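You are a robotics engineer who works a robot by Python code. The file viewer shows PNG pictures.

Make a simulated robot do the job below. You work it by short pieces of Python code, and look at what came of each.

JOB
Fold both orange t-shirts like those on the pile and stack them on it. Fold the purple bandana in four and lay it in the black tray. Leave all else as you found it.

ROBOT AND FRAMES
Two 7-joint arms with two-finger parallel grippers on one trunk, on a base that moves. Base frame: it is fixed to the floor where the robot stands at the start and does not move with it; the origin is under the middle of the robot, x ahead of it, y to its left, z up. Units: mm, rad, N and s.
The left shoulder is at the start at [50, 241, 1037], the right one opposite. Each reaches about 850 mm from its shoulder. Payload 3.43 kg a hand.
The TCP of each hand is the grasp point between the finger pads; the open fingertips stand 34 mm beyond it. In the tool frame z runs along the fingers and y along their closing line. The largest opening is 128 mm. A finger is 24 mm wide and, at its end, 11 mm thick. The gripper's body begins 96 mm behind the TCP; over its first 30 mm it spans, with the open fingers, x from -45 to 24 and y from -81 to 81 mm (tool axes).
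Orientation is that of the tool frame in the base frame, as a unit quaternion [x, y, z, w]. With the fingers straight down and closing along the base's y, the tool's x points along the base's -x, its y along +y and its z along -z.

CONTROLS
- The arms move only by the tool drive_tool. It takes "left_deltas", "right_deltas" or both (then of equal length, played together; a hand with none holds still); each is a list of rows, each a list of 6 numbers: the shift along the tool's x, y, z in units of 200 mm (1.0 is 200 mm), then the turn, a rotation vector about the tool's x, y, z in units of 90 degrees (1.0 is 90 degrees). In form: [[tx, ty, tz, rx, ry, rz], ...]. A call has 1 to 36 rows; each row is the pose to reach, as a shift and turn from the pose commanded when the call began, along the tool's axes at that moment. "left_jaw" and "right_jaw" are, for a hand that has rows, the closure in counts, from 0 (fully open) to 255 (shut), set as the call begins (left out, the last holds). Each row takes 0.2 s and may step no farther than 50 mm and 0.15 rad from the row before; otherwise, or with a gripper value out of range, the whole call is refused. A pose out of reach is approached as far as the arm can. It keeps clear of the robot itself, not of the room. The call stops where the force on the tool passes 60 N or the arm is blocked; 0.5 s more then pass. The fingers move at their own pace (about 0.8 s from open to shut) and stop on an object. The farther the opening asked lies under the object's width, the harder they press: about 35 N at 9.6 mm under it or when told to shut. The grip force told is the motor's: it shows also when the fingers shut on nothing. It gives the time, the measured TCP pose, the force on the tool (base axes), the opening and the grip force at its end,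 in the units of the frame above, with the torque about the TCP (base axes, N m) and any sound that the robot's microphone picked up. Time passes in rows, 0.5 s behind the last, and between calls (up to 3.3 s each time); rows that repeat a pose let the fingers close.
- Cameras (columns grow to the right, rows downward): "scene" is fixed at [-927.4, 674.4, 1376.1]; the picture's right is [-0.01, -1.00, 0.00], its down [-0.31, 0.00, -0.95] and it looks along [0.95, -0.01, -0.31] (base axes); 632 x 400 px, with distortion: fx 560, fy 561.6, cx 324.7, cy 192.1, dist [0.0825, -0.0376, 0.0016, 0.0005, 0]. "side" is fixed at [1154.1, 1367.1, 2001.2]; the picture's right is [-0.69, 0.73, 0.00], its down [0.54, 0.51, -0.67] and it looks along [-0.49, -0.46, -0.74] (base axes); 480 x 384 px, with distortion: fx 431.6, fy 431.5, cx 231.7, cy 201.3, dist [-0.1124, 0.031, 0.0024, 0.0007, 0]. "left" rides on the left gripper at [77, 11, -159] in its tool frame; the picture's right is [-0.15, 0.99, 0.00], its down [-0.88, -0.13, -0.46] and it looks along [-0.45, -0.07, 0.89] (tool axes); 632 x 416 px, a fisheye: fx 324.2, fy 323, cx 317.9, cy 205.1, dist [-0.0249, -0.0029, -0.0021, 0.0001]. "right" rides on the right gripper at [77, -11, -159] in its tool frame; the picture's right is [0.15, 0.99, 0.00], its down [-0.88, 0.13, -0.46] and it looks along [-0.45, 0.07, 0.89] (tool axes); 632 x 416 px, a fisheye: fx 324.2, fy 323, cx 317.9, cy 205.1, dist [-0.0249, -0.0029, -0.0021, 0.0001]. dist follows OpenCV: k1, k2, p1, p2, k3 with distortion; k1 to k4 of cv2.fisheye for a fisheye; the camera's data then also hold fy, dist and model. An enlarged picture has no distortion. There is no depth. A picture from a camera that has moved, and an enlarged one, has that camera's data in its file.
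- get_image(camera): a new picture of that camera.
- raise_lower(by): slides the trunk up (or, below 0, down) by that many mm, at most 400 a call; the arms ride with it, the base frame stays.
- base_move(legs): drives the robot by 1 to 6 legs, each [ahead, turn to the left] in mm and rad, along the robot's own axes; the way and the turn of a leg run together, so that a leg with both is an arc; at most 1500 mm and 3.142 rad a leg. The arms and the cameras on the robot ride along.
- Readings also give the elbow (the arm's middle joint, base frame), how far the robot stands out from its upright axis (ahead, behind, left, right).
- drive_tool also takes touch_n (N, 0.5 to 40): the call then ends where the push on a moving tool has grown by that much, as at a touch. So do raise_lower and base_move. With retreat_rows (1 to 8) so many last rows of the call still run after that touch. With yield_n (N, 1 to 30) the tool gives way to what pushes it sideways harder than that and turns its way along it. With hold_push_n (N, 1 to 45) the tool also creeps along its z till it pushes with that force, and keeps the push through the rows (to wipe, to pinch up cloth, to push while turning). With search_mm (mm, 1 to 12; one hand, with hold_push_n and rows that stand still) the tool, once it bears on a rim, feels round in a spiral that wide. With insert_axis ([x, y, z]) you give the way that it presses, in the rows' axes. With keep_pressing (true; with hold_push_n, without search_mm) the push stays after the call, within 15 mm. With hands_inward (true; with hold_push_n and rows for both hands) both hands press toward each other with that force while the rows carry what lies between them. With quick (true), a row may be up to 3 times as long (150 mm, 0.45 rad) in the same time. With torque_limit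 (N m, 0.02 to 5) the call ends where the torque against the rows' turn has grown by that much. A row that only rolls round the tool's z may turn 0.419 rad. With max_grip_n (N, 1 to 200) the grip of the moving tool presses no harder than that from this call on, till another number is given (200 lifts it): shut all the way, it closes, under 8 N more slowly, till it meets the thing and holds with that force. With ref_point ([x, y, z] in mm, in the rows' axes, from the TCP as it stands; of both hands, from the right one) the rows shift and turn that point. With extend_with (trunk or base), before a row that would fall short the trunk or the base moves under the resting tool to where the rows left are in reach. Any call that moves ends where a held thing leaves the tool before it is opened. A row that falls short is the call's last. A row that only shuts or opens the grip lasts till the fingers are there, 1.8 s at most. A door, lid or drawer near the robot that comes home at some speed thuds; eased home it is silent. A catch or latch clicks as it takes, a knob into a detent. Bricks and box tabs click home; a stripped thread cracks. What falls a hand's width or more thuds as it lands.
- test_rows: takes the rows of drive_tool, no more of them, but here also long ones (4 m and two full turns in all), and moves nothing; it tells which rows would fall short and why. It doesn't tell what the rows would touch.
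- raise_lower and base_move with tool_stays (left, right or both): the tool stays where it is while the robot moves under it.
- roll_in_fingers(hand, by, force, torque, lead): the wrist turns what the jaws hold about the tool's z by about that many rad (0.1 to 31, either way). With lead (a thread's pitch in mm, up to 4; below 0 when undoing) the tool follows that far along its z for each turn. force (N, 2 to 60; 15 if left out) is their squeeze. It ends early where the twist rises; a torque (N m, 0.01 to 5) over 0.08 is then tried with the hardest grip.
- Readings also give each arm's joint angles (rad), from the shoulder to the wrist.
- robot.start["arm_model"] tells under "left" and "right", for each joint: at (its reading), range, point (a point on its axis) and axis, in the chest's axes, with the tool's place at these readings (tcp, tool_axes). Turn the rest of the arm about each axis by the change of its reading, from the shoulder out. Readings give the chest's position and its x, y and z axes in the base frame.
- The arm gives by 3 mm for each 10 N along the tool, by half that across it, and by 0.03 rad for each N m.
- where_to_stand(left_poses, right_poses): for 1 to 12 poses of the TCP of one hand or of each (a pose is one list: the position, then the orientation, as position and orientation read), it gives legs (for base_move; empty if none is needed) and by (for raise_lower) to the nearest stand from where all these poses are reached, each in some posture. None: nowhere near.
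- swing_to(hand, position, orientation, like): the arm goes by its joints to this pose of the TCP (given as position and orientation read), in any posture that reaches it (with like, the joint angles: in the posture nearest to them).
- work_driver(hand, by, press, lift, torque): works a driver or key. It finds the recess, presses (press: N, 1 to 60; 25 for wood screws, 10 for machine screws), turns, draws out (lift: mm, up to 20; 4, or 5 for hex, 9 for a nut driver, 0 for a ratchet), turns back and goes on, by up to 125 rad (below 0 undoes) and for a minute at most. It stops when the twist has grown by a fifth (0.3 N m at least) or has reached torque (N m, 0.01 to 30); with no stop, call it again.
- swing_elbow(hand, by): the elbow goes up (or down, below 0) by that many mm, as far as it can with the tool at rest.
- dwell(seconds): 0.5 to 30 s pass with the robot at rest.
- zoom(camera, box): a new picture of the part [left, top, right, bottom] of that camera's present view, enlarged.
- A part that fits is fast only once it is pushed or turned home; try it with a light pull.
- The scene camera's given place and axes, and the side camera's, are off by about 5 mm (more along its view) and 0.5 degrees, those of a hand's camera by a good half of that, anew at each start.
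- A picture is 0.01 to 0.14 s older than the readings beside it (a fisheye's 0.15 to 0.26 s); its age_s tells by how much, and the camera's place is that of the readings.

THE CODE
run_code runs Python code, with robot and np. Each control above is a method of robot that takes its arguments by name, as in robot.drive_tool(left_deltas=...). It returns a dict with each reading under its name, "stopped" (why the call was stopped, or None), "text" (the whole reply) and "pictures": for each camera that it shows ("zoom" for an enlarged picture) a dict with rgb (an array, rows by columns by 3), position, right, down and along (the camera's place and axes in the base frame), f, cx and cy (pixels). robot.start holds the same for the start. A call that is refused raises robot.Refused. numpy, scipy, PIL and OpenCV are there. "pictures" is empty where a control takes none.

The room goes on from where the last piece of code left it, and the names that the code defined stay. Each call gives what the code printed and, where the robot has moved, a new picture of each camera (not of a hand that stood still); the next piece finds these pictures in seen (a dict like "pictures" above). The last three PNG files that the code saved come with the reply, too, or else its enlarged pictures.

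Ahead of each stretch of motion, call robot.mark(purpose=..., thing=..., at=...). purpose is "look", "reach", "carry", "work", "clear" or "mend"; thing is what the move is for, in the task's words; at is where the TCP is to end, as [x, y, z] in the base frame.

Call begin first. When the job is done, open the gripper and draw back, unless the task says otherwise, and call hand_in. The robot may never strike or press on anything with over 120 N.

Request:
begin()

```text
The code runs in /workdir/runs/start0.
time_s: 0.0
left_position: [380.6, 446.0, 1047.8]
left_orientation: [0.001, 1.0, 0.0, -0.001]
left_wrist_force: [0.0, 0.0, 0.0]
left_moment: [0.0, 0.0, 0.0]
left_grip_width: 128.1
left_finger_force: 0.0
left_joint angles: [-0.134, 2.168, 0.398, 1.566, 2.173, -1.772, 0.218]
left_elbow: [93.0, 493.0, 1214.0]
right_position: [369.0, 53.8, 1036.0]
right_orientation: [0.001, 1.0, 0.0, 0.001]
right_wrist_force: [0.0, 0.0, 0.0]
right_moment: [0.0, 0.0, 0.0]
right_grip_width: 128.1
right_finger_force: 0.1
right_joint angles: [2.208, 0.044, -1.574, 1.393, -0.946, 1.698, -1.751]
right_elbow: [300.0, -235.0, 1222.0]
trunk travel left (down, up): [-208.0, 193.0]
robot x, y, heading: [-0.3, 1.4, -0.001]
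stands out: [430.0, 280.0, 560.0, 300.0]
chest position: [0.0, 0.0, 1037.1]
chest axes: [[1.0, 0.0, 0.0], [0.0, 1.0, 0.0], [0.0, 0.0, 1.0]]
at 0 s; pictures: scene, right, left, side
```

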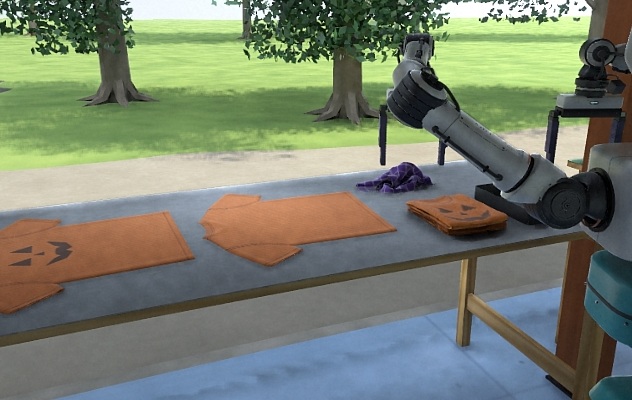

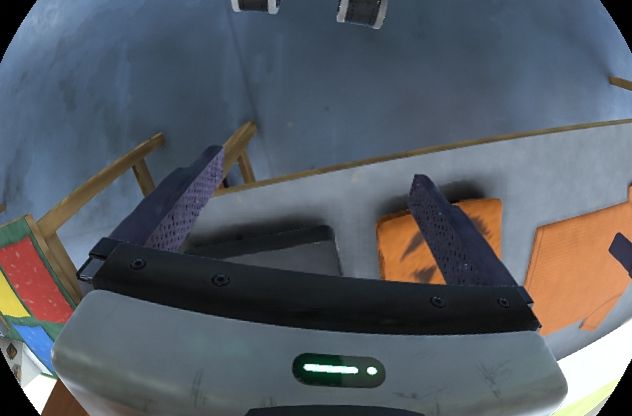

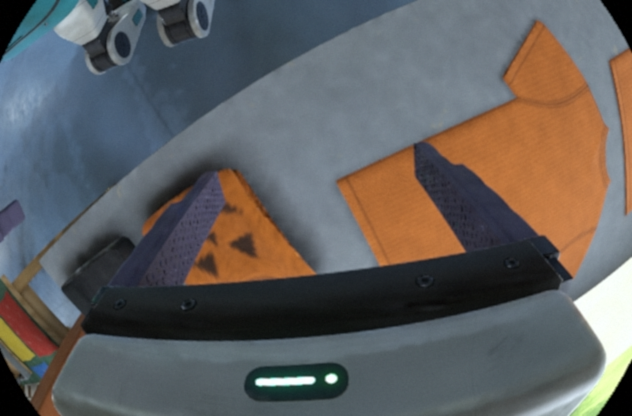

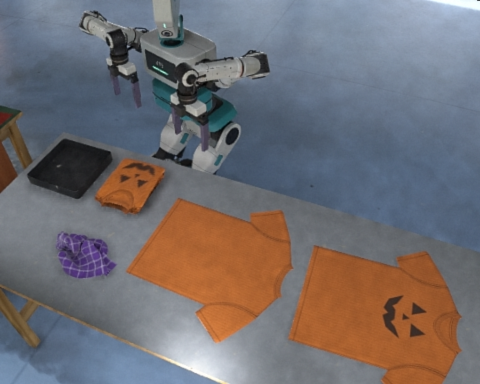

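```python
from PIL import Image
import cv2, json
print(robot.start.keys())
for k,v in robot.start['pictures'].items():
    print(k, {kk:(vv if kk!='rgb' else vv.shape) for kk,vv in v.items()})
print(robot.start['arm_model'])
def save(p,name,scale=1):
    im=Image.fromarray(np.asarray(p['rgb'] if isinstance(p,dict) else p).astype(np.uint8))
    if scale!=1: im=im.resize((int(im.width*scale),int(im.height*scale)),Image.LANCZOS)
    im.save(name)
z1=robot.zoom(camera='side',box=[80,140,180,220])['pictures']['zoom']
z2=robot.zoom(camera='side',box=[40,215,140,295])['pictures']['zoom']
z3=robot.zoom(camera='scene',box=[390,170,530,250])['pictures']['zoom']
print({kk:(vv if kk!='rgb' else vv.shape) for kk,vv in z1.items()})
```

```text
dict_keys(['stopped', 'text', 'time_s', 'left_position', 'left_orientation', 'left_wrist_force', 'left_moment', 'left_grip_width', 'left_finger_force', 'left_joint angles', 'left_elbow', 'right_position', 'right_orientation', 'right_wrist_force', 'right_moment', 'right_grip_width', 'right_finger_force', 'right_joint angles', 'right_elbow', 'trunk travel left (down, up)', 'robot x, y, heading', 'stands out', 'chest position', 'chest axes', 'pictures', 'arm_model'])
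scene {'position': array([-927.4,  674.4, 1376.1]), 'right': array([-0.0092, -1.    ,  0.    ]), 'down': array([-0.3103,  0.0028, -0.9506]), 'along': array([ 0.9506, -0.0087, -0.3103]), 'f': 560.0, 'cx': 324.7, 'cy': 192.1, 'fy': 561.6, 'dist': array([ 0.0825, -0.0376,  0.0016,  0.0005,  0.    ]), 'model': 'radial', 'age_s': 0.105, 'rgb': (400, 632, 3)}
right {'position': array([ 291.6,   41.9, 1195. ]), 'right': array([-0.1445,  0.9895,  0.0014]), 'down': array([0.8804, 0.1279, 0.4566]), 'along': array([ 0.4516,  0.0672, -0.8896]), 'f': 324.2, 'cx': 317.9, 'cy': 205.1, 'fy': 323.0, 'dist': array([-0.0249, -0.0029, -0.0021,  0.0001]), 'model': 'fisheye', 'age_s': 0.19, 'rgb': (416, 632, 3)}
left {'position': array([ 304.5,  457.3, 1207.4]), 'right': array([0.1483, 0.9889, 0.001 ]), 'down': array([ 0.8812, -0.1326,  0.4537]), 'along': array([ 0.4489, -0.0664, -0.8911]), 'f': 324.2, 'cx': 317.9, 'cy': 205.1, 'fy': 323.0, 'dist': array([-0.0249, -0.0029, -0.0021,  0.0001]), 'model': 'fisheye', 'age_s': 0.178, 'rgb': (416, 632, 3)}
side {'position': array([1154.1, 1367.1, 2001.2]), 'right': array([-0.6854,  0.7281,  0.    ]), 'down': array([ 0.5379,  0.5064, -0.674 ]), 'along': array([-0.4908, -0.462 , -0.7387]), 'f': 431.6, 'cx': 231.7, 'cy': 201.3, 'fy': 431.5, 'dist': array([-0.1124,  0.031 ,  0.0024,  0.0007,  0.    ]), 'model': 'radial', 'age_s': 0.086, 'rgb': (384, 480, 3)}
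{'left': {'at': [-0.13474, 2.16752, 0.39811, 1.56486, 2.17363, -1.77099, 0.21764], 'range': [[-1.15192, 2.96706], [-0.40143, 2.56563], [-2.56563, 2.56563], [0.03491, 2.51327], [-2.86234, 2.86234], [-2.00713, 2.00713], [-3.00197, 3.00197]], 'point': [[50.0, 176.8, 0.0], [50.0, 241.2, 0.0], [57.0, 318.1, 51.8], [92.5, 493.2, 176.5], [185.8, 489.4, 206.5], [381.0, 445.9, 246.7], [380.9, 445.9, 191.7]], 'axis': [[0.0, -1.0, 0.0], [0.9909, 0.0, -0.1344], [-0.0755, -0.8272, -0.5568], [0.2816, 0.518, -0.8077], [-0.957, 0.2129, -0.1971], [-0.2172, -0.9761, 0.0002], [0.0017, -0.0002, 1.0]], 'slides': [False, False, False, False, False, False, False], 'tcp': [380.6, 446.0, 10.7], 'tool_axes': [[-1.0, 0.0013, 0.0017], [0.0013, 1.0, 0.0002], [-0.0017, 0.0002, -1.0]]}, 'right': {'at': [2.20854, 0.04311, -1.57411, 1.39242, -0.94544, 1.6989, -1.75057], 'range': [[-1.15192, 2.96706], [-0.40143, 2.56563], [-2.56563, 2.56563], [0.03491, 2.51327], [-2.86234, 2.86234], [-2.00713, 2.00713], [-3.00197, 3.00197]], 'point': [[50.0, -176.7, 0.0], [50.0, -241.1, 0.0], [124.6, -245.2, 55.3], [299.6, -234.5, 184.9], [332.3, -145.2, 208.8], [368.7, 53.8, 235.0], [368.8, 53.8, 180.0]], 'axis': [[0.0, -1.0, 0.0], [0.5955, 0.0, -0.8034], [0.8026, -0.043, 0.5949], [-0.5953, 0.0033, 0.8035], [0.1783, 0.9756, 0.1281], [-0.9837, 0.1799, -0.001], [0.001, 0.0002, -1.0]], 'slides': [False, False, False, False, False, False, False], 'tcp': [368.9, 53.8, -1.0], 'tool_axes': [[-1.0, 0.001, -0.001], [0.001, 1.0, 0.0002], [0.001, 0.0002, -1.0]]}}
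{'position': array([1154.1, 1367.1, 2001.2]), 'right': array([-0.6854,  0.7281,  0.    ]), 'down': array([ 0.5379,  0.5064, -0.674 ]), 'along': array([-0.4908, -0.462 , -0.7387]), 'f': 2018.7, 'cx': 722.0, 'cy': 294.1, 'age_s': 0.086, 'rgb': (384, 480, 3)}
at 0 s; pictures: 002_zoom.png, 003_zoom.png, 004_zoom.png
```

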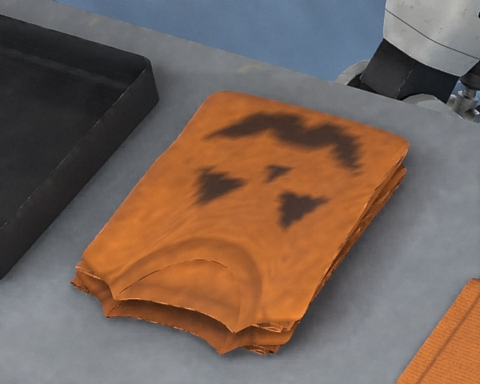

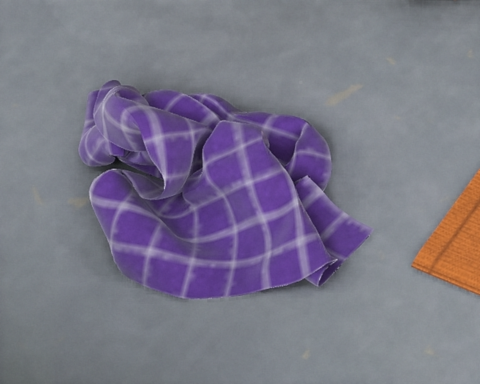

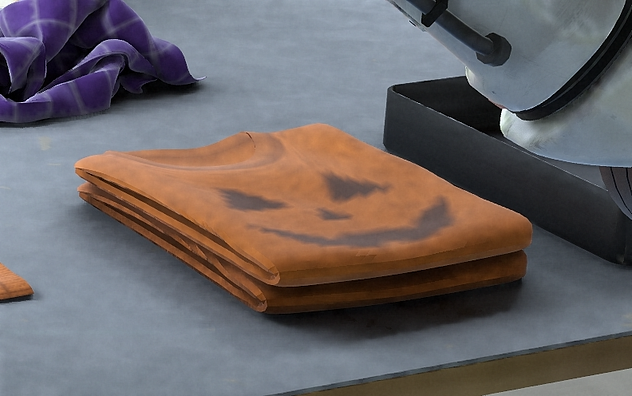

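```python
def ray(p,uv):
    uv=np.atleast_2d(np.array(uv,float))
    K=np.array([[p['f'],0,p['cx']],[0,p.get('fy',p['f']),p['cy']],[0,0,1]])
    m=p.get('model')
    if m=='fisheye': n=cv2.fisheye.undistortPoints(uv[:,None,:],K,np.array(p['dist'],float))[:,0]
    elif m=='radial': n=cv2.undistortPoints(uv[:,None,:],K,np.array(p['dist'],float))[:,0]
    else: n=(uv-[p['cx'],p['cy']])/[K[0,0],K[1,1]]
    d=n[:,:1]*np.array(p['right'])+n[:,1:]*np.array(p['down'])+np.array(p['along'])
    return d/np.linalg.norm(d,axis=1,keepdims=True)
def onz(p,uv,z):
    d=ray(p,uv); o=np.array(p['position'])
    r=o+d*((z-o[2])/d[:,2:])
    return r[0] if len(r)==1 else r
def proj(p,P):
    P=np.atleast_2d(np.array(P,float))-np.array(p['position'])
    c=np.stack([P@np.array(p['right']),P@np.array(p['down']),P@np.array(p['along'])],1)
    m=p.get('model'); fx=p['f']; fy=p.get('fy',fx)
    if m=='fisheye':
        r=np.hypot(c[:,0],c[:,1])+1e-9; th=np.arctan2(r,c[:,2]); k=p['dist']
        td=th*(1+k[0]*th**2+k[1]*th**4+k[2]*th**6+k[3]*th**8)
        x=c[:,0]/r*td; y=c[:,1]/r*td
        x[th>1.45]=1e3
    else:
        x=c[:,0]/c[:,2]; y=c[:,1]/c[:,2]
        if m=='radial':
            k1,k2,p1,p2,k3=p['dist']; r2=x*x+y*y; g=1+k1*r2+k2*r2*r2+k3*r2**3
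            x,y=x*g+2*p1*x*y+p2*(r2+2*x*x), y*g+p1*(r2+2*y*y)+2*p2*x*y
    return np.stack([fx*x+p['cx'],fy*y+p['cy']],1)
def tri(obs):
    A=np.zeros((3,3));b=np.zeros(3)
    for p,uv in obs:
        d=ray(p,uv)[0];M=np.eye(3)-np.outer(d,d);A+=M;b+=M@np.array(p['position'])
    X=np.linalg.solve(A,b)
    return X,[float(np.linalg.norm(np.cross(X-p['position'],ray(p,uv)[0]))) for p,uv in obs]
def Z(cam,box): return robot.zoom(camera=cam,box=box)['pictures']['zoom']
z4=Z('side',[115,190,305,350])
z5=Z('side',[280,224,480,384])
z6=Z('scene',[190,160,410,300])
```

```text
at 0 s; pictures: 005_zoom.png, 006_zoom.png, 007_zoom.png
```

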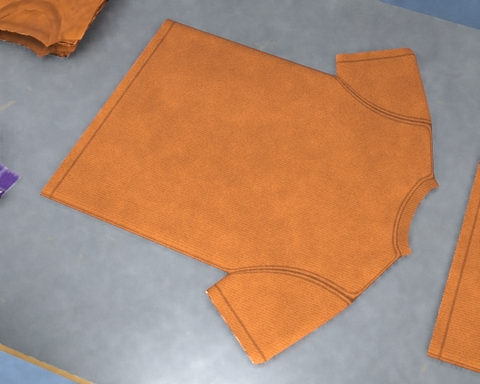

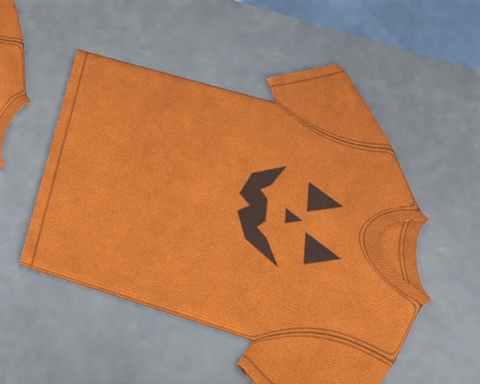

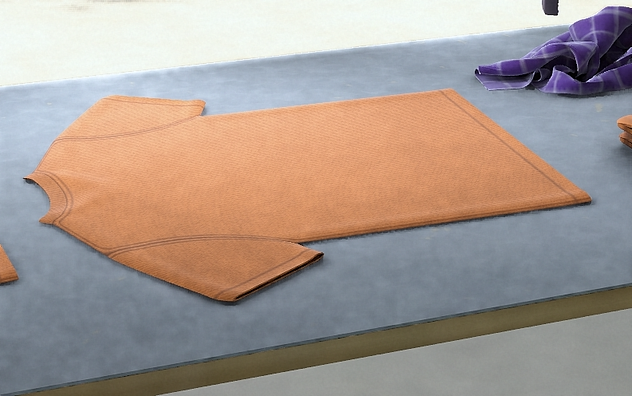

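```python
S=robot.start['pictures']
for a,b in [((167,19),(591,200)),((41,194),(452,89)),((336,55),(323,253)),((412,49),(228,299)),((207,291),(205,101)),((254,364),(107,97)),((438,185),(40,220)),((409,254),(24,179))]:
    print(tri([(z4,a),(z6,b)]))
print(tri([(z4,(167,19)),(S['left'],(337,181))]))
print(tri([(z6,(591,200)),(S['left'],(337,181))]))
print(tri([(S['right'],(538,227)),(S['left'],(337,181))]))
print(tri([(z4,(336,55)),(S['left'],(503,79))]))
print(tri([(z4,(412,49)),(S['left'],(538,20))]))
```

```text
(array([485.90110342, 463.35819506, 805.6464064 ]), [2.0373331912105757, 2.037333191210602])
(array([826.63322701, 580.97859668, 805.89638612]), [0.4843497220057426, 0.48434972200544973])
(array([358.75618894, 714.24831188, 808.29489633]), [3.7006802313201206, 3.7006802313201344])
(array([267.40665416, 790.60562302, 807.2492709 ]), [2.82641336213538, 2.82641336213545])
(array([771.83339532, 859.39022439, 811.12488568]), [2.5857877018137705, 2.58578770181376])
(array([798.18818143, 972.04565725, 807.80979233]), [4.174048307973137, 4.174048307973025])
(array([438.16054283, 976.55934068, 807.01940267]), [4.925546414505686, 4.925546414505333])
(array([ 548.90846899, 1014.37258988,  804.64463254]), [4.882825182670047, 4.882825182670065])
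(array([479.74549627, 456.49578724, 797.17794103]), [2.1951738866497363, 2.19517388664984])
(array([474.33783674, 462.37523513, 808.45298839]), [4.3029357754708215, 4.302935775470807])
(array([479.38368092, 458.11874124, 797.60337097]), [1.2451853587309285, 1.245185358731043])
(array([353.76848757, 707.40935951, 802.58884938]), [1.023636244083749, 1.023636244083677])
(array([261.0479233 , 783.96263236, 799.53477682]), [0.604997664446004, 0.604997664446173])
at 0 s; pictures: none, as the robot has not moved
```

```python
from PIL import ImageDraw
ZT=797.
def ortho(ps,x0,x1,y0,y1,z=ZT,s=1.0,grid=100,name=None,pts=None,T=None):
    # picture: up=+x, left=+y
    if isinstance(ps,dict): ps=[ps]
    H=int((x1-x0)*s);W=int((y1-y0)*s)
    xs=x1-(np.arange(H)+.5)/s; ys=y1-(np.arange(W)+.5)/s
    X,Y=np.meshgrid(xs,ys,indexing='ij')
    P=np.stack([X.ravel(),Y.ravel(),np.full(X.size,z)],1)
    if T is not None: P=T(P)
    out=np.zeros((H,W,3),np.uint8)
    for p in ps:
        uv=proj(p,P).reshape(H,W,2).astype(np.float32)
        im=np.asarray(p['rgb']).astype(np.uint8)
        o=cv2.remap(im,uv[...,0],uv[...,1],cv2.INTER_CUBIC)
        m=(uv[...,0]>1)&(uv[...,0]<im.shape[1]-2)&(uv[...,1]>1)&(uv[...,1]<im.shape[0]-2)
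        out[m]=o[m]
    I=Image.fromarray(out);d=ImageDraw.Draw(I,'RGBA')
    if grid:
        for x in np.arange(np.ceil(x0/grid)*grid,x1,grid):
            d.line([(0,(x1-x)*s),(W,(x1-x)*s)],fill=(255,255,255,60));d.text((2,(x1-x)*s),str(int(x)),fill=(255,255,0,255))
        for y in np.arange(np.ceil(y0/grid)*grid,y1,grid):
            d.line([((y1-y)*s,0),((y1-y)*s,H)],fill=(255,255,255,60));d.text(((y1-y)*s+2,2),str(int(y)),fill=(0,255,255,255))
    if pts is not None:
        for q in pts:
            u=(y1-q[1])*s;v=(x1-q[0])*s;d.ellipse([u-3,v-3,u+3,v+3],outline=(0,255,0,255))
    if name: I.save(name)
    return out
def mosaic(cam='side',boxes=None):
    ps=[robot.get_image(camera=cam)['pictures'][cam]]
    if boxes is None:
        boxes=[[l,t,l+150,t+120] for l in (0,110,220,330) for t in (120,200,264)]
    return ps+[Z(cam,b) for b in boxes]
M0=mosaic()
_=ortho(M0,-50,1200,-250,1650,s=0.7,name='top.png')
```

```text
at 0 s; pictures: top.png
```

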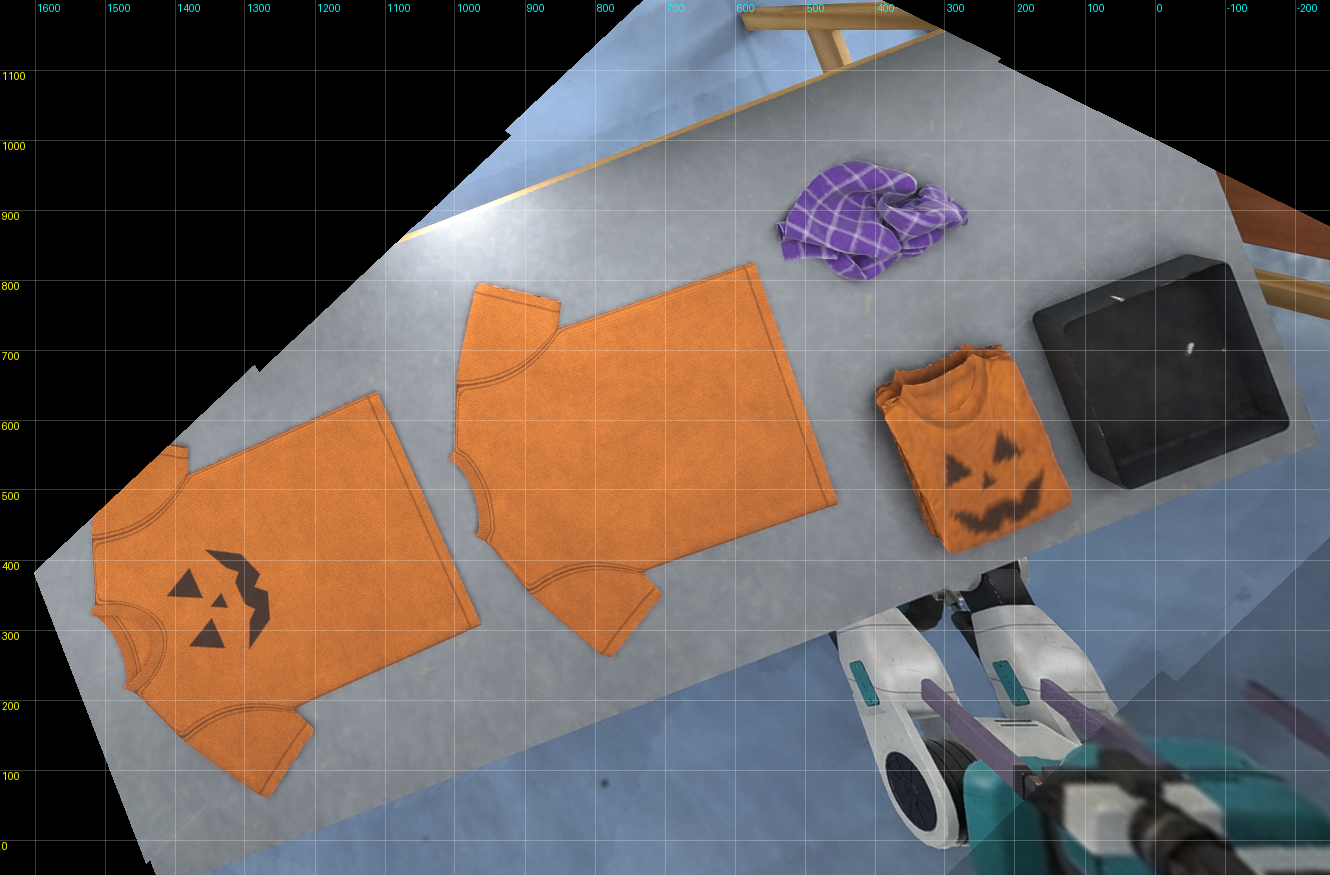

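```python
TH=np.radians(21.0)
RT=np.array([[np.cos(TH),-np.sin(TH),0],[np.sin(TH),np.cos(TH),0],[0,0,1]])
def T2B(P): return np.asarray(P,float)@RT.T
def B2T(P): return np.asarray(P,float)@RT
_=ortho(M0,350,1250,-480,1450,s=0.8,name='top.png',T=T2B)
a=Z('scene',[400,188,470,238]); save(a,'a.png',1.6)
b=Z('side',[115,160,175,215]); save(b,'b.png',2)
```

```text
at 0 s; pictures: top.png, a.png, b.png
```

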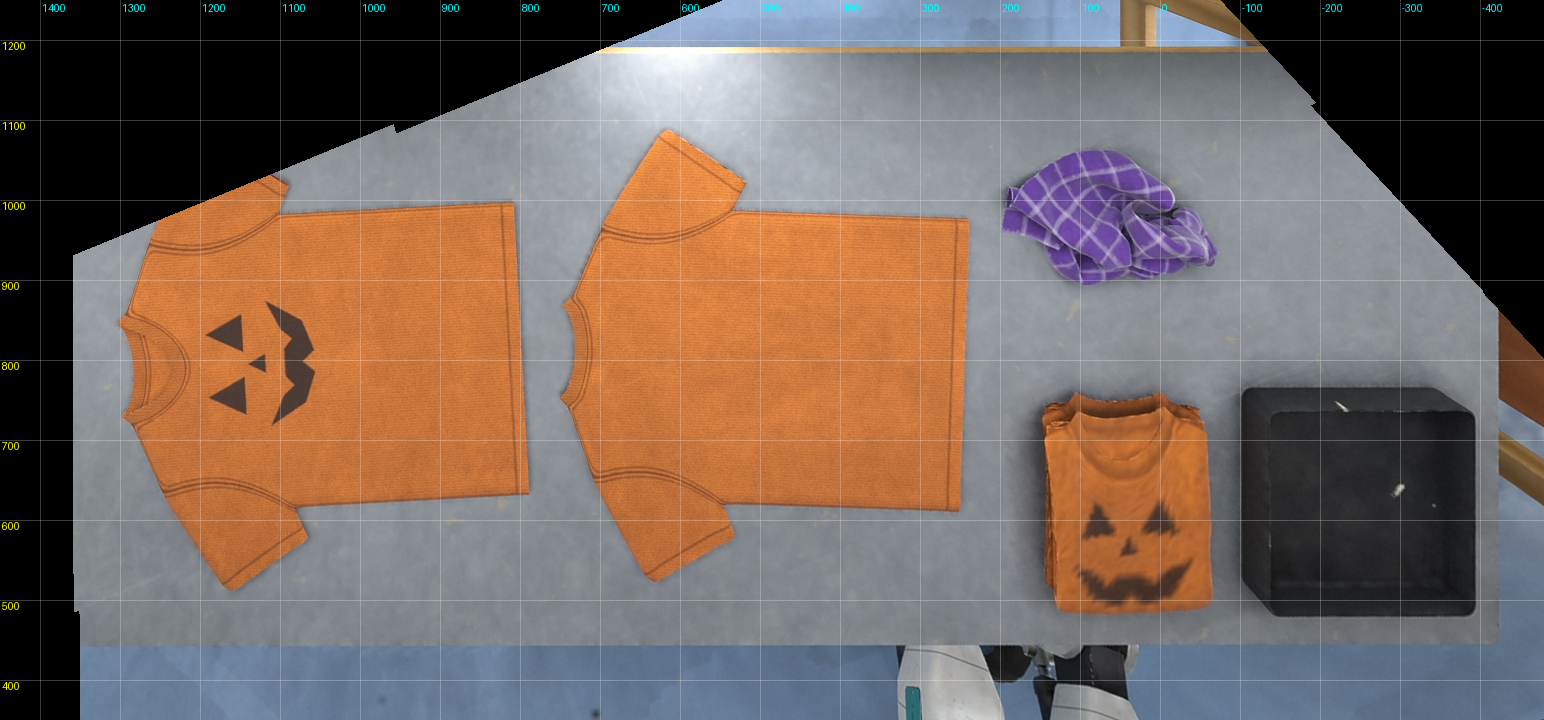

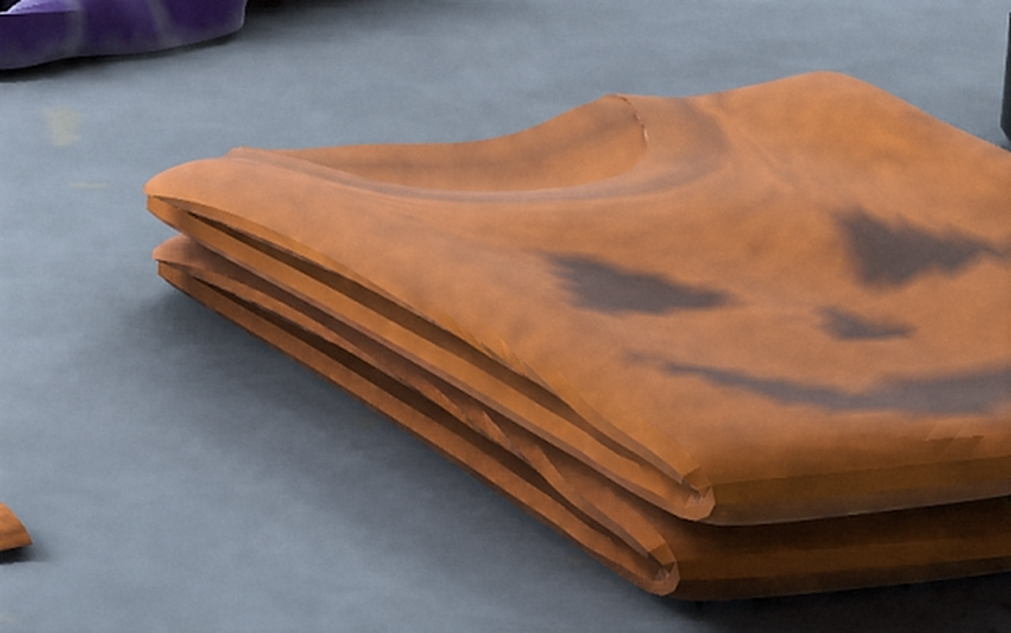

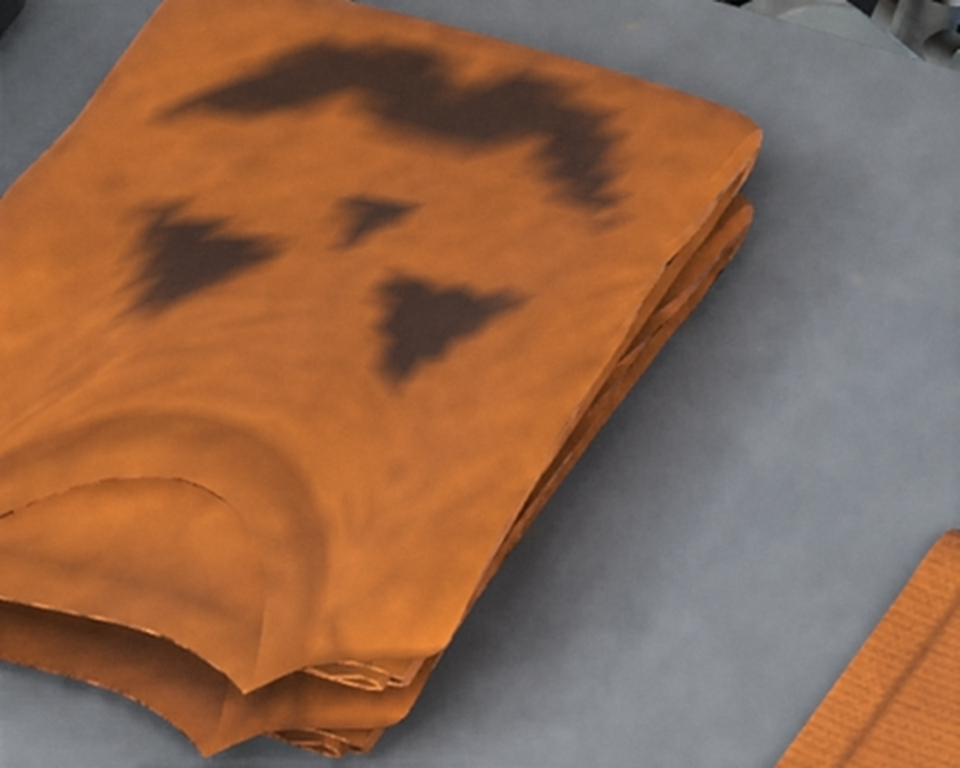

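```python
a=Z('side',[70,0,290,176]); save(a,'a.png',2)
b=Z('scene',[380,100,632,400]); save(b,'b.png',1.6)
save(S['left'],'c.png',2)
print(a['rgb'].shape,b['rgb'].shape)
```

```text
(384, 480, 3) (396, 632, 3)
at 0 s; pictures: a.png, b.png, c.png
```

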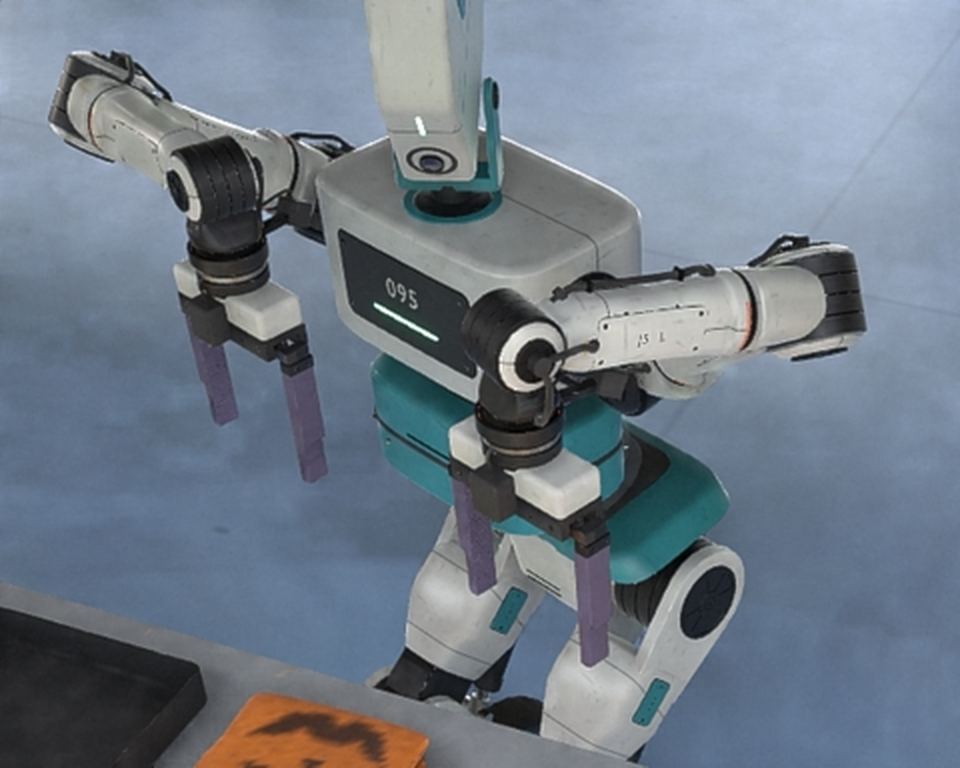

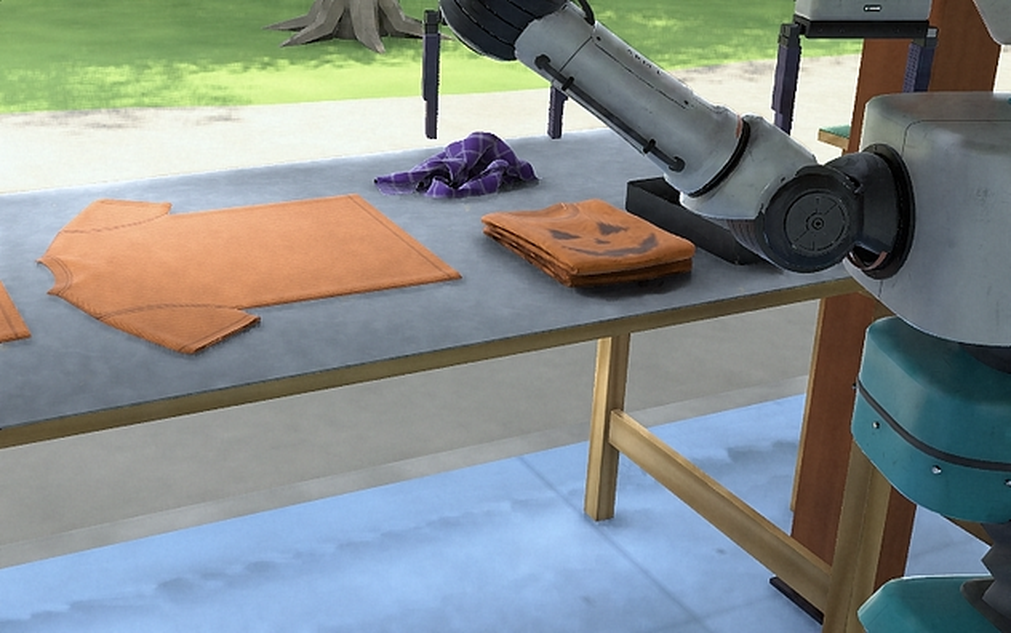

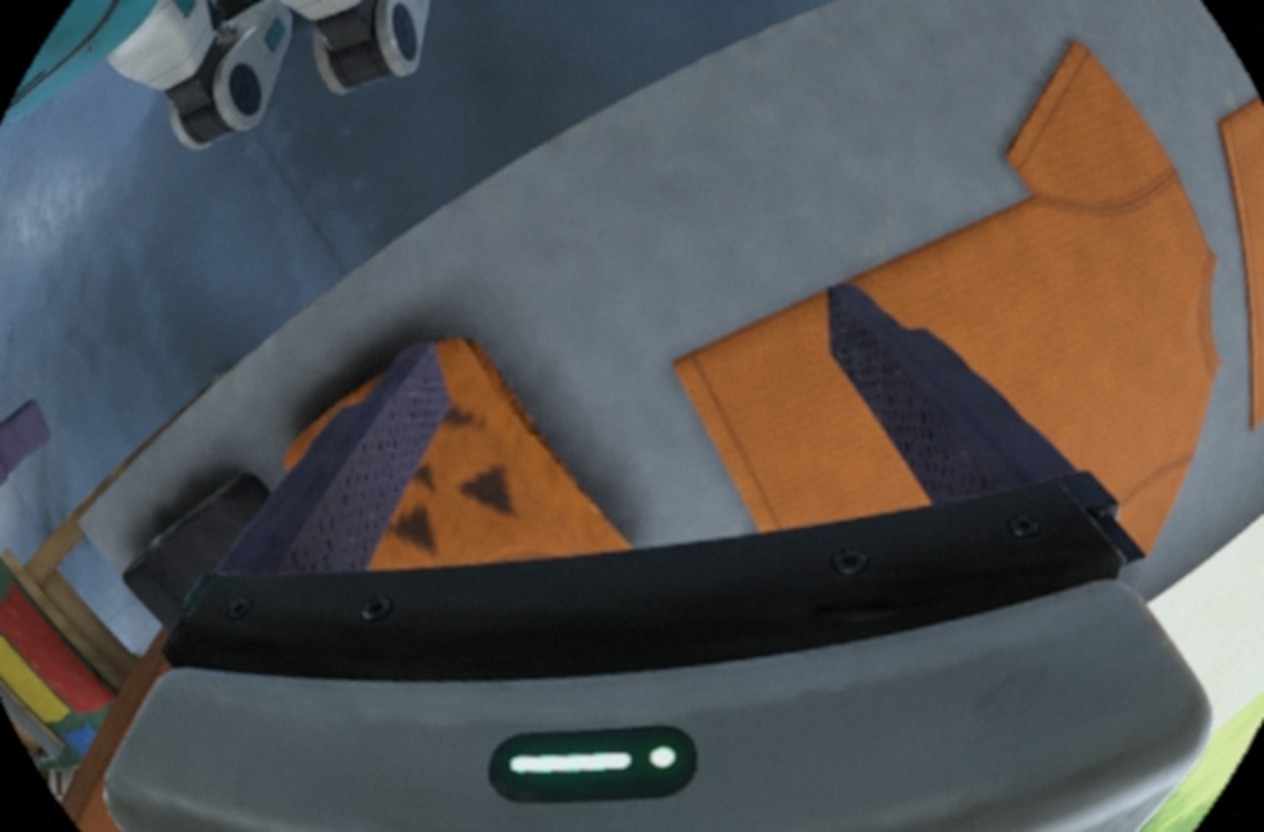

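```python
def ony(p,uv,y):
    d=ray(p,uv)[0];o=np.array(p['position']);return o+d*(y-o[1])/d[1]
print('display',ony(a,(403/2,300/2),0))
print('teal slot',ony(a,(430/2,452/2),0))
print('pelvis',ony(a,(543/2,578/2),0))
print('knee L',ony(a,(575/2,690/2),110),'knee R',ony(a,(440/2,600/2),-110))
print('wheels',onz(S['right'],[(256,12),(360,27)],100),onz(S['left'],[(100,72),(180,45)],100))
print('table leg',B2T(onz(b,(598/1.6,518/1.6),0)))
print('leg near',B2T(onz(S['right'],(250,125),0)))
print('leg other',B2T(onz(S['right'],(610,80),0)))
from scipy.spatial.transform import Rotation as Rot, Slerp
AM=robot.start['arm_model']
def fk(side,q,full=False):
    m=AM[side];R=np.eye(3);t=np.zeros(3);pts=[]
    for i in range(7):
        ax=np.array(m['axis'][i]);ax=ax/np.linalg.norm(ax);pt=np.array(m['point'][i])
        pts.append(R@pt+t)
        Ri=Rot.from_rotvec(ax*(q[i]-m['at'][i])).as_matrix()
        t=R@(pt-Ri@pt)+t;R=R@Ri
    p=R@np.array(m['tcp'])+t;Rt=R@np.array(m['tool_axes']).T
    return (p,Rt,pts) if full else (p,Rt)
for s in ('left','right'):
    P=np.array(AM[s]['point']);print(np.linalg.norm(P[3]-P[1]),np.linalg.norm(P[5]-P[3]))
    print(fk(s,np.zeros(7),True))
```

```text
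display [ 153.36878644    0.         1044.66569141]
teal slot [145.12712684   0.         857.29618421]
pelvis [ -1.59459442   0.         598.59664196]
knee L [ 55.05809764 110.         516.22718001] knee R [  79.32822381 -110.          550.35832584]
wheels [[ 171.13809143 -178.8607515   100.        ]
 [ 179.22383818  165.8222848   100.        ]] [[ 149.95068647 -387.12305684  100.        ]
 [ 164.97649897   -9.65571548  100.        ]]
table leg [1119.1854504  -360.34855534    0.        ]
leg near [ 493.74905025 -374.87619324    0.        ]
leg other [ 511.40302777 1415.68405292    0.        ]
310.5841270895858 300.6619031403879
(array([  49.89984329,  241.13458189, -845.93929959]), array([[-1.00000228e+00,  9.32255233e-05,  5.00586259e-05],
       [ 9.35649999e-05,  1.00000086e+00, -1.52475009e-05],
       [-5.03200933e-05, -1.30328282e-05, -1.00000146e+00]]), [array([ 50. , 176.8,   0. ]), array([ 50. , 241.2,   0. ]), array([ 49.96772222, 241.22461131, -92.98305411]), array([  69.94339794,  241.24011826, -309.94231789]), array([  49.89916602,  241.16587919, -405.95040742]), array([  49.88436326,  241.08651986, -609.93894505]), array([  49.88315967,  241.07353244, -664.93903441])])
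310.6955583847313 300.66877124171043
(array([  50.12433932, -241.06862501, -846.06013223]), array([[-1.00000098e+00, -1.13115179e-04,  1.51111942e-04],
       [-1.13300551e-04,  1.00000051e+00,  9.80372583e-05],
       [-1.51323121e-04,  9.70201663e-05, -1.00000050e+00]]), [array([  50. , -176.7,    0. ]), array([  50. , -241.1,    0. ]), array([  50.01465177, -241.19417323,  -92.9518742 ]), array([  70.09347041, -241.14935833, -310.05205622]), array([  50.19979051, -241.16515876, -406.06888417]), array([  50.16691157, -241.10171637, -610.06004794]), array([  50.17794768, -241.05007961, -665.0601135 ])])
at 0 s; pictures: none, as the robot has not moved
```

```python
for n,a_,b_ in [('nose',(276,172),(333,214)),('eyeL',(297,207),(247,201)),('eyeR',(214,185),(350,187)),('near left',(408,146),(279,272)),('near right',(212,95),(531,228)),('collar R',(114,299),(247,132))]:
    X,e=tri([(z1,a_),(z3,b_)]);print(n,B2T(X).round(),np.round(e,1))
X,e=tri([(z1,(150,62)),(S['right'],(329,226))]);print('tray corner',B2T(X).round(),e)
X,e=tri([(z1,(408,146)),(S['right'],(500,200))]);print('pile corner',B2T(X).round(),e)
_=ortho([M0[0],z1],450,820,-120,220,z=835,s=2.5,grid=50,name='a.png',T=T2B)
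_=ortho([S['left']],400,1100,100,850,z=800,s=1.2,grid=50,name='b.png',T=T2B)
_=ortho(M0,400,1100,100,850,z=800,s=1.2,grid=50,name='c.png',T=T2B)
```

```text
nose [597.  67. 836.] [0.4 0.4]
eyeL [629. 107. 839.] [1.1 1.1]
eyeR [632.  30. 838.] [1.2 1.2]
near left [527. 153. 836.] [0.1 0.1]
near right [536. -32. 835.] [1.3 1.3]
collar R [764.  20. 831.] [0.2 0.2]
tray corner [ 510. -105.  827.] [7.410833659504643, 7.410833659504745]
pile corner [521. 149. 828.] [0.601768530498599, 0.6017685304984967]
at 0 s; pictures: a.png, b.png, c.png
```

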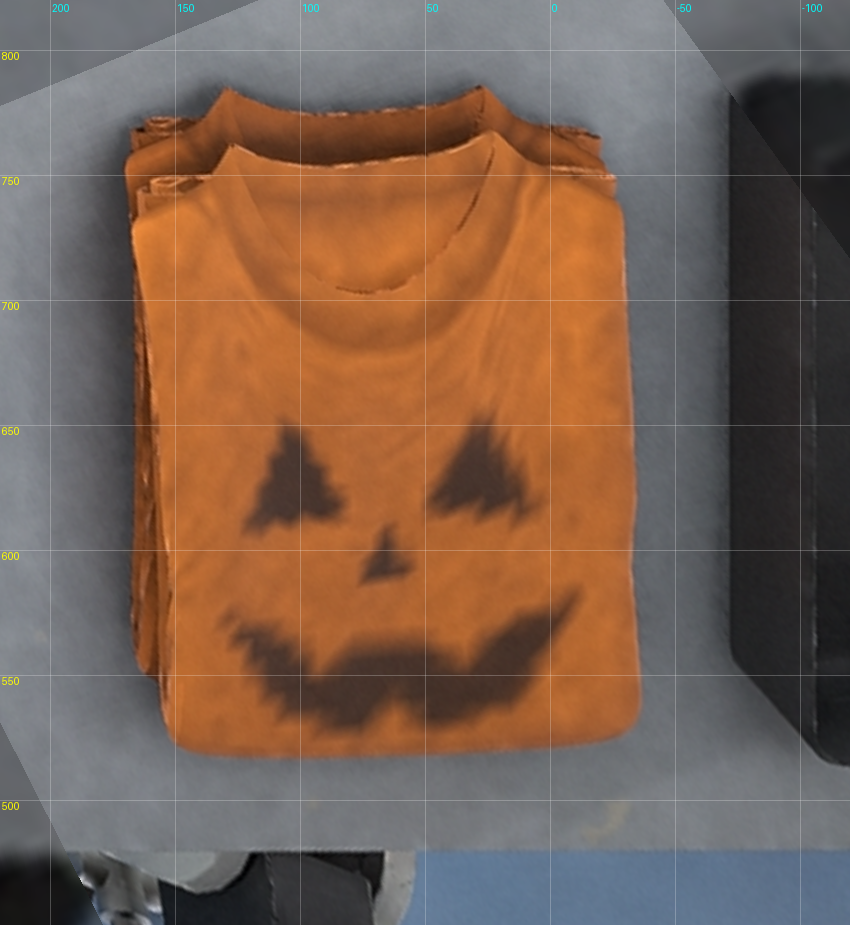

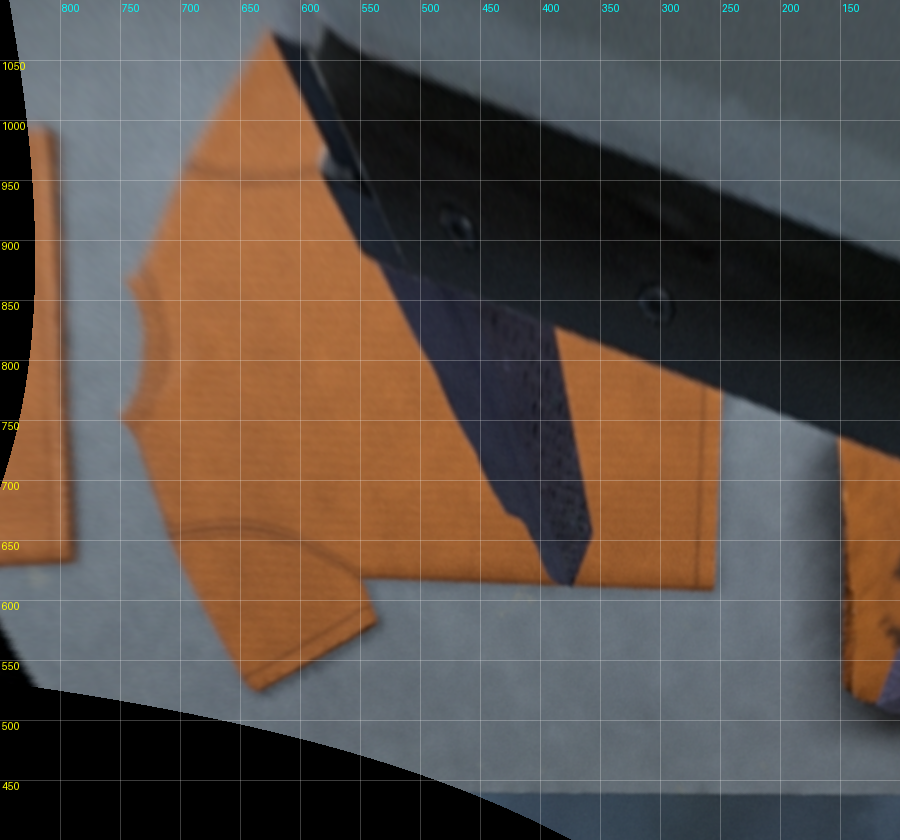

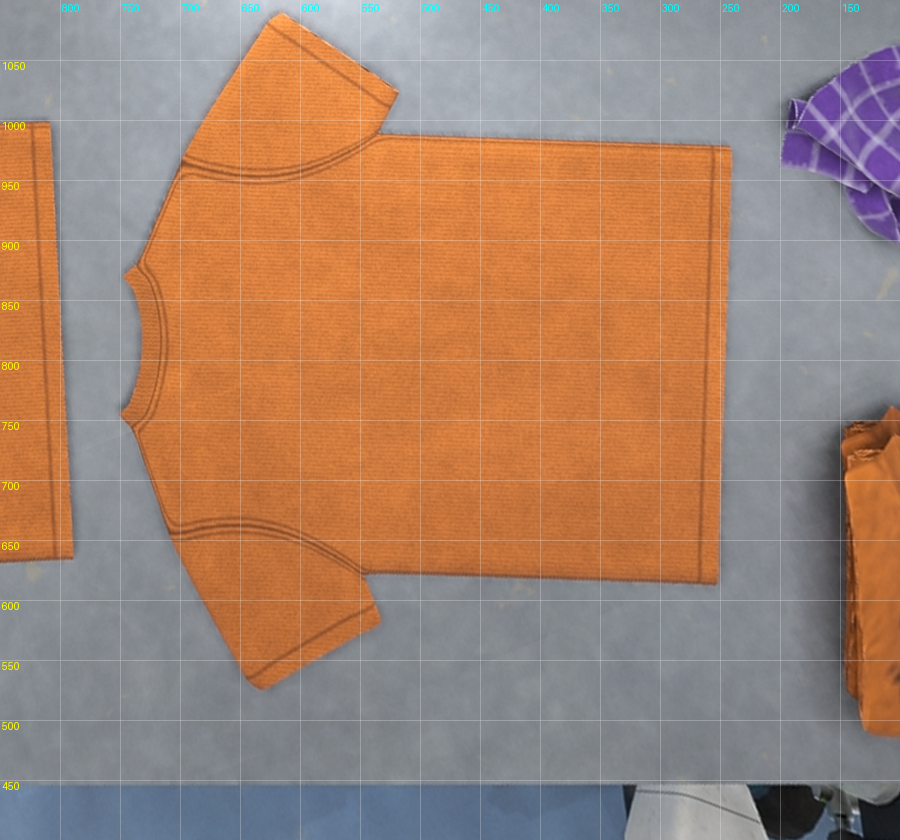

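```python
from scipy.interpolate import PchipInterpolator, CubicSpline
ST=dict(robot.start)
R0=np.diag([-1.,1,-1])
def upd(r,show=True):
    ST.update({k:v for k,v in r.items() if k!='pictures'})
    if show: state()
    return r
def ori(yaw=0,pitch=0,roll=0):
    return Rot.from_euler('z',TH+np.radians(yaw)).as_matrix()@Rot.from_euler('y',-np.radians(pitch)).as_matrix()@Rot.from_euler('x',np.radians(roll)).as_matrix()@R0
def pose(k):
    k=list(k)+[0]*(6-len(k));R=ori(*k[3:6]);return T2B(k[:3])-34*R[:,2],R
def cur(h): return np.array(ST[h+'_position'],float),Rot.from_quat(ST[h+'_orientation']).as_matrix()
def key(h):
    p,R=cur(h);e=Rot.from_matrix(RT.T@R@R0).as_euler('ZYX',degrees=True)
    return np.r_[B2T(p+34*R[:,2]),e[0],-e[1],e[2]]
def base():
    x,y,h=ST['robot x, y, heading'];q=B2T([x,y,0]);return np.array([q[0],q[1],np.degrees(h-TH)])
def state():
    print('t',ST['time_s'],'stopped',ST['stopped'],'base',base().round(1),'chest z',ST['chest position'][2])
    for h in ('left','right'):
        print(' ',h,key(h).round(1),'F',ST[h+'_wrist_force'],'w',ST[h+'_grip_width'],'g',ST[h+'_finger_force'],'q',ST[h+'_joint angles'])
def rows_of(h,poses):
    p0,Rc=cur(h)
    return [list(map(float,np.r_[Rc.T@(p-p0)/200,Rot.from_matrix(Rc.T@R).as_rotvec()/(np.pi/2)])) for p,R in poses]
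def plan(K,step=35,rstep=0.12,ease=True,start=None):
    # K: {hand:[keys]} same count; smooth path through the keys from the present pose
    A={h:np.array([key(h) if start is None else list(start[h])+[0]*(6-len(start[h]))]+[list(k)+[0]*(6-len(k)) for k in ks],float) for h,ks in K.items()}
    d=np.max([np.maximum(np.linalg.norm(np.diff(a[:,:3],axis=0),axis=1)/step,np.radians(np.linalg.norm(np.diff(a[:,3:],axis=0),axis=1))/rstep) for a in A.values()],axis=0)
    t=np.r_[0,np.cumsum(np.maximum(d,1e-3))]
    F={h:PchipInterpolator(t,a) for h,a in A.items()}
    tt=np.linspace(0,t[-1],200);c=np.zeros(199)
    for h in A:
        ps=[pose(k) for k in F[h](tt)]
        c=np.maximum(c,[max(np.linalg.norm(ps[i+1][0]-ps[i][0])/step,Rot.from_matrix(ps[i][1].T@ps[i+1][1]).magnitude()/rstep) for i in range(199)])
    s=np.r_[0,np.cumsum(c+1e-9)];L=s[-1]
    n=1
    while True:
        w=np.ones(n)
        if ease and n>=3: w[0]=.5;w[-1]=.4
        if ease and n>=6: w[1]=.85;w[-2]=.75
        if w.sum()>=L: break
        n+=1
    ss=np.cumsum(w)/w.sum()*L
    return {h:[pose(k) for k in F[h](np.interp(ss,s,tt))] for h in A}
def jaw(w): return int(np.clip(round(255*(1-w/128.)),0,255))
def test(K,**kw):
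    P=plan(K,**kw);n=len(next(iter(P.values())))
    idx=np.unique(np.linspace(0,n-1,min(n,36)).round().astype(int))
    r=robot.test_rows(**{h+'_deltas':rows_of(h,[P[h][i] for i in idx]) for h in P})
    print(n,'rows:',r['text']);return r
def go(K,w=None,step=35,rstep=0.12,ease=True,show=True,**kw):
    P=plan(K,step,rstep,ease);n=len(next(iter(P.values())))
    for i in range(0,n,36):
        a={h+'_deltas':rows_of(h,P[h][i:i+36]) for h in P}
        if w is not None:
            for h in P:
                ww=w.get(h) if isinstance(w,dict) else w
                if ww is not None: a[h+'_jaw']=jaw(ww)
        r=upd(robot.drive_tool(**a,**kw),False)
        if r['stopped']: break
    if show: state()
    return r
def simlegs(b,legs):
    u,v,h=b[0],b[1],np.radians(b[2]);tr=[]
    for d,a in legs:
        for i in range(50):
            u+=d/50*np.cos(h+a/100);v+=d/50*np.sin(h+a/100);h+=a/50;tr.append((u,v,np.degrees(h)))
    return np.array(tr)
from scipy.optimize import fsolve, least_squares
b0=base()
def legs1(x): return [[0,x[0]-np.radians(b0[2])],[x[1],0],[70*x[0],-x[0]]]
x=fsolve(lambda x:simlegs(b0,legs1(x))[-1,:2]-[90,440],[1.5,370]);L=[[float(a),float(b)] for a,b in legs1(x)];print(L)
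robot.mark(purpose='reach',thing='orange t-shirt',at=[float(v) for v in T2B([470,886,1048])])
r=upd(robot.base_move(legs=L));print(r['text'])
```

```text
[[0.0, 1.8849832440508558], [372.8445400530942, 0.0], [106.22248707924327, -1.5174641011320467]]
t 10.8 stopped None base [ 77.5 440.   -0.5] chest z 1037.1
  left [ 4.6140e+02  8.8570e+02  1.0138e+03 -4.0000e-01 -1.0000e-01  0.0000e+00] F [0.4, 1.3, -0.7] w 128.1 g 0.1 q [-0.136, 2.168, 0.398, 1.564, 2.175, -1.772, 0.218]
  right [ 4.4720e+02  4.9360e+02  1.0017e+03 -4.0000e-01 -0.0000e+00  0.0000e+00] F [-0.7, 0.7, 1.7] w 128.1 g 0.0 q [2.208, 0.044, -1.573, 1.393, -0.946, 1.698, -1.751]
time_s: 10.8
left_position: [113.4, 992.2, 1047.8]
left_orientation: [-0.179, 0.984, 0.0, -0.001]
left_wrist_force: [0.4, 1.3, -0.7]
left_moment: [-0.16, 0.03, 0.03]
left_grip_width: 128.1
left_finger_force: 0.1
left_joint angles: [-0.136, 2.168, 0.398, 1.564, 2.175, -1.772, 0.218]
left_elbow: [-173.0, 935.0, 1214.0]
right_position: [240.6, 621.1, 1035.7]
right_orientation: [-0.179, 0.984, 0.0, 0.0]
right_wrist_force: [-0.7, 0.7, 1.7]
right_moment: [-0.07, 0.2, 0.07]
right_grip_width: 128.1
right_finger_force: 0.0
right_joint angles: [2.208, 0.044, -1.573, 1.393, -0.946, 1.698, -1.751]
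right_elbow: [277.0, 327.0, 1222.0]
trunk travel left (down, up): [-208.0, 193.0]
robot x, y, heading: [-85.3, 438.6, 0.358]
stands out: [430.0, 280.0, 560.0, 300.0]
chest position: [-85.8, 440.7, 1037.1]
chest axes: [[0.9358, 0.3525, -0.0001], [-0.3525, 0.9358, -0.0002], [0.0, 0.0002, 1.0]]
at 11 s; pictures: scene, right, left, side
```

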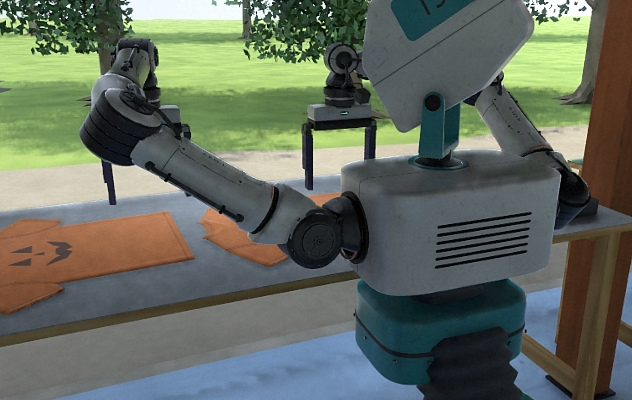

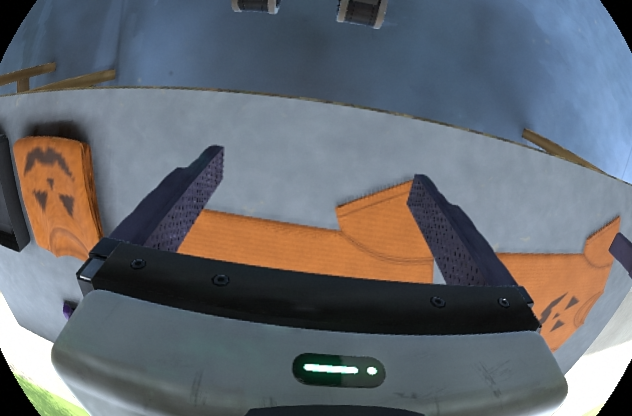

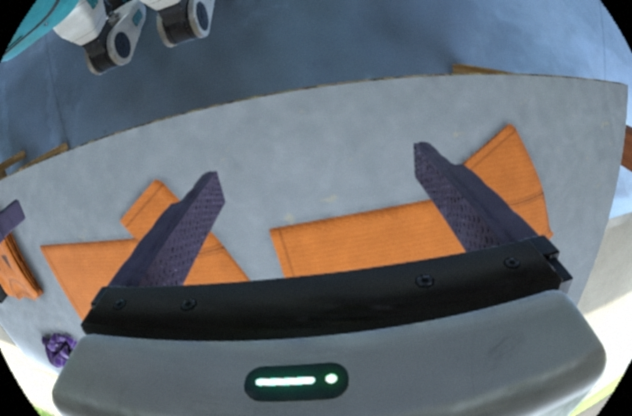

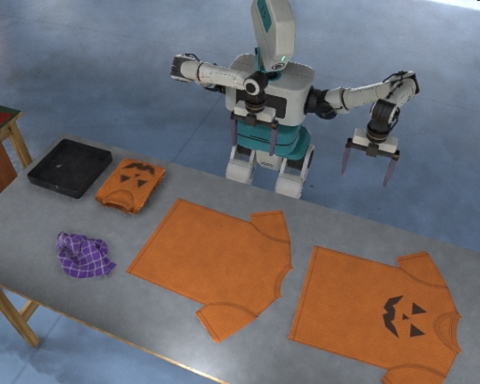

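```python
np.set_printoptions(suppress=True,linewidth=160)
_=ortho([seen['left']],400,900,100,1400,z=800,s=1.0,grid=50,name='a.png',T=T2B)
_=ortho([seen['right']],400,900,-100,1200,z=800,s=1.0,grid=50,name='b.png',T=T2B)
def P2(p,uv,z=800): return B2T(onz(p,uv,z))
print(P2(seen['left'],[(40,246),(121,222),(158,180),(271,229),(511,124)]).round())
print(P2(seen['right'],[(335,207),(339,231)]).round())
_=test({'left':[(545,625,880),(545,625,800),(430,625,850),(420,625,930),(555,625,970),(730,625,830)],
      'right':[(628,280,880),(628,280,800),(500,280,830),(500,280,850),(555,280,870),(630,280,820)]})
```

```text
[[ 596.  249.  800.]
 [ 570.  533.  800.]
 [ 512.  638.  800.]
 [ 619.  791.  800.]
 [ 503. 1163.  800.]]
[[570. 535. 800.]
 [608. 547. 800.]]
31 rows: left hand would fall short: row 24, 25, 26, 27, 28, 29, 30, 31 (row 24: joint 1, 2 at its end (1 is at the shoulder); short by 6.0 mm and 0.0 rad; another posture of the arm reaches the last pose; with extend_with the robot looks for a place from which the rows are in reach)
at 11 s; pictures: scene, side, a.png, b.png
```

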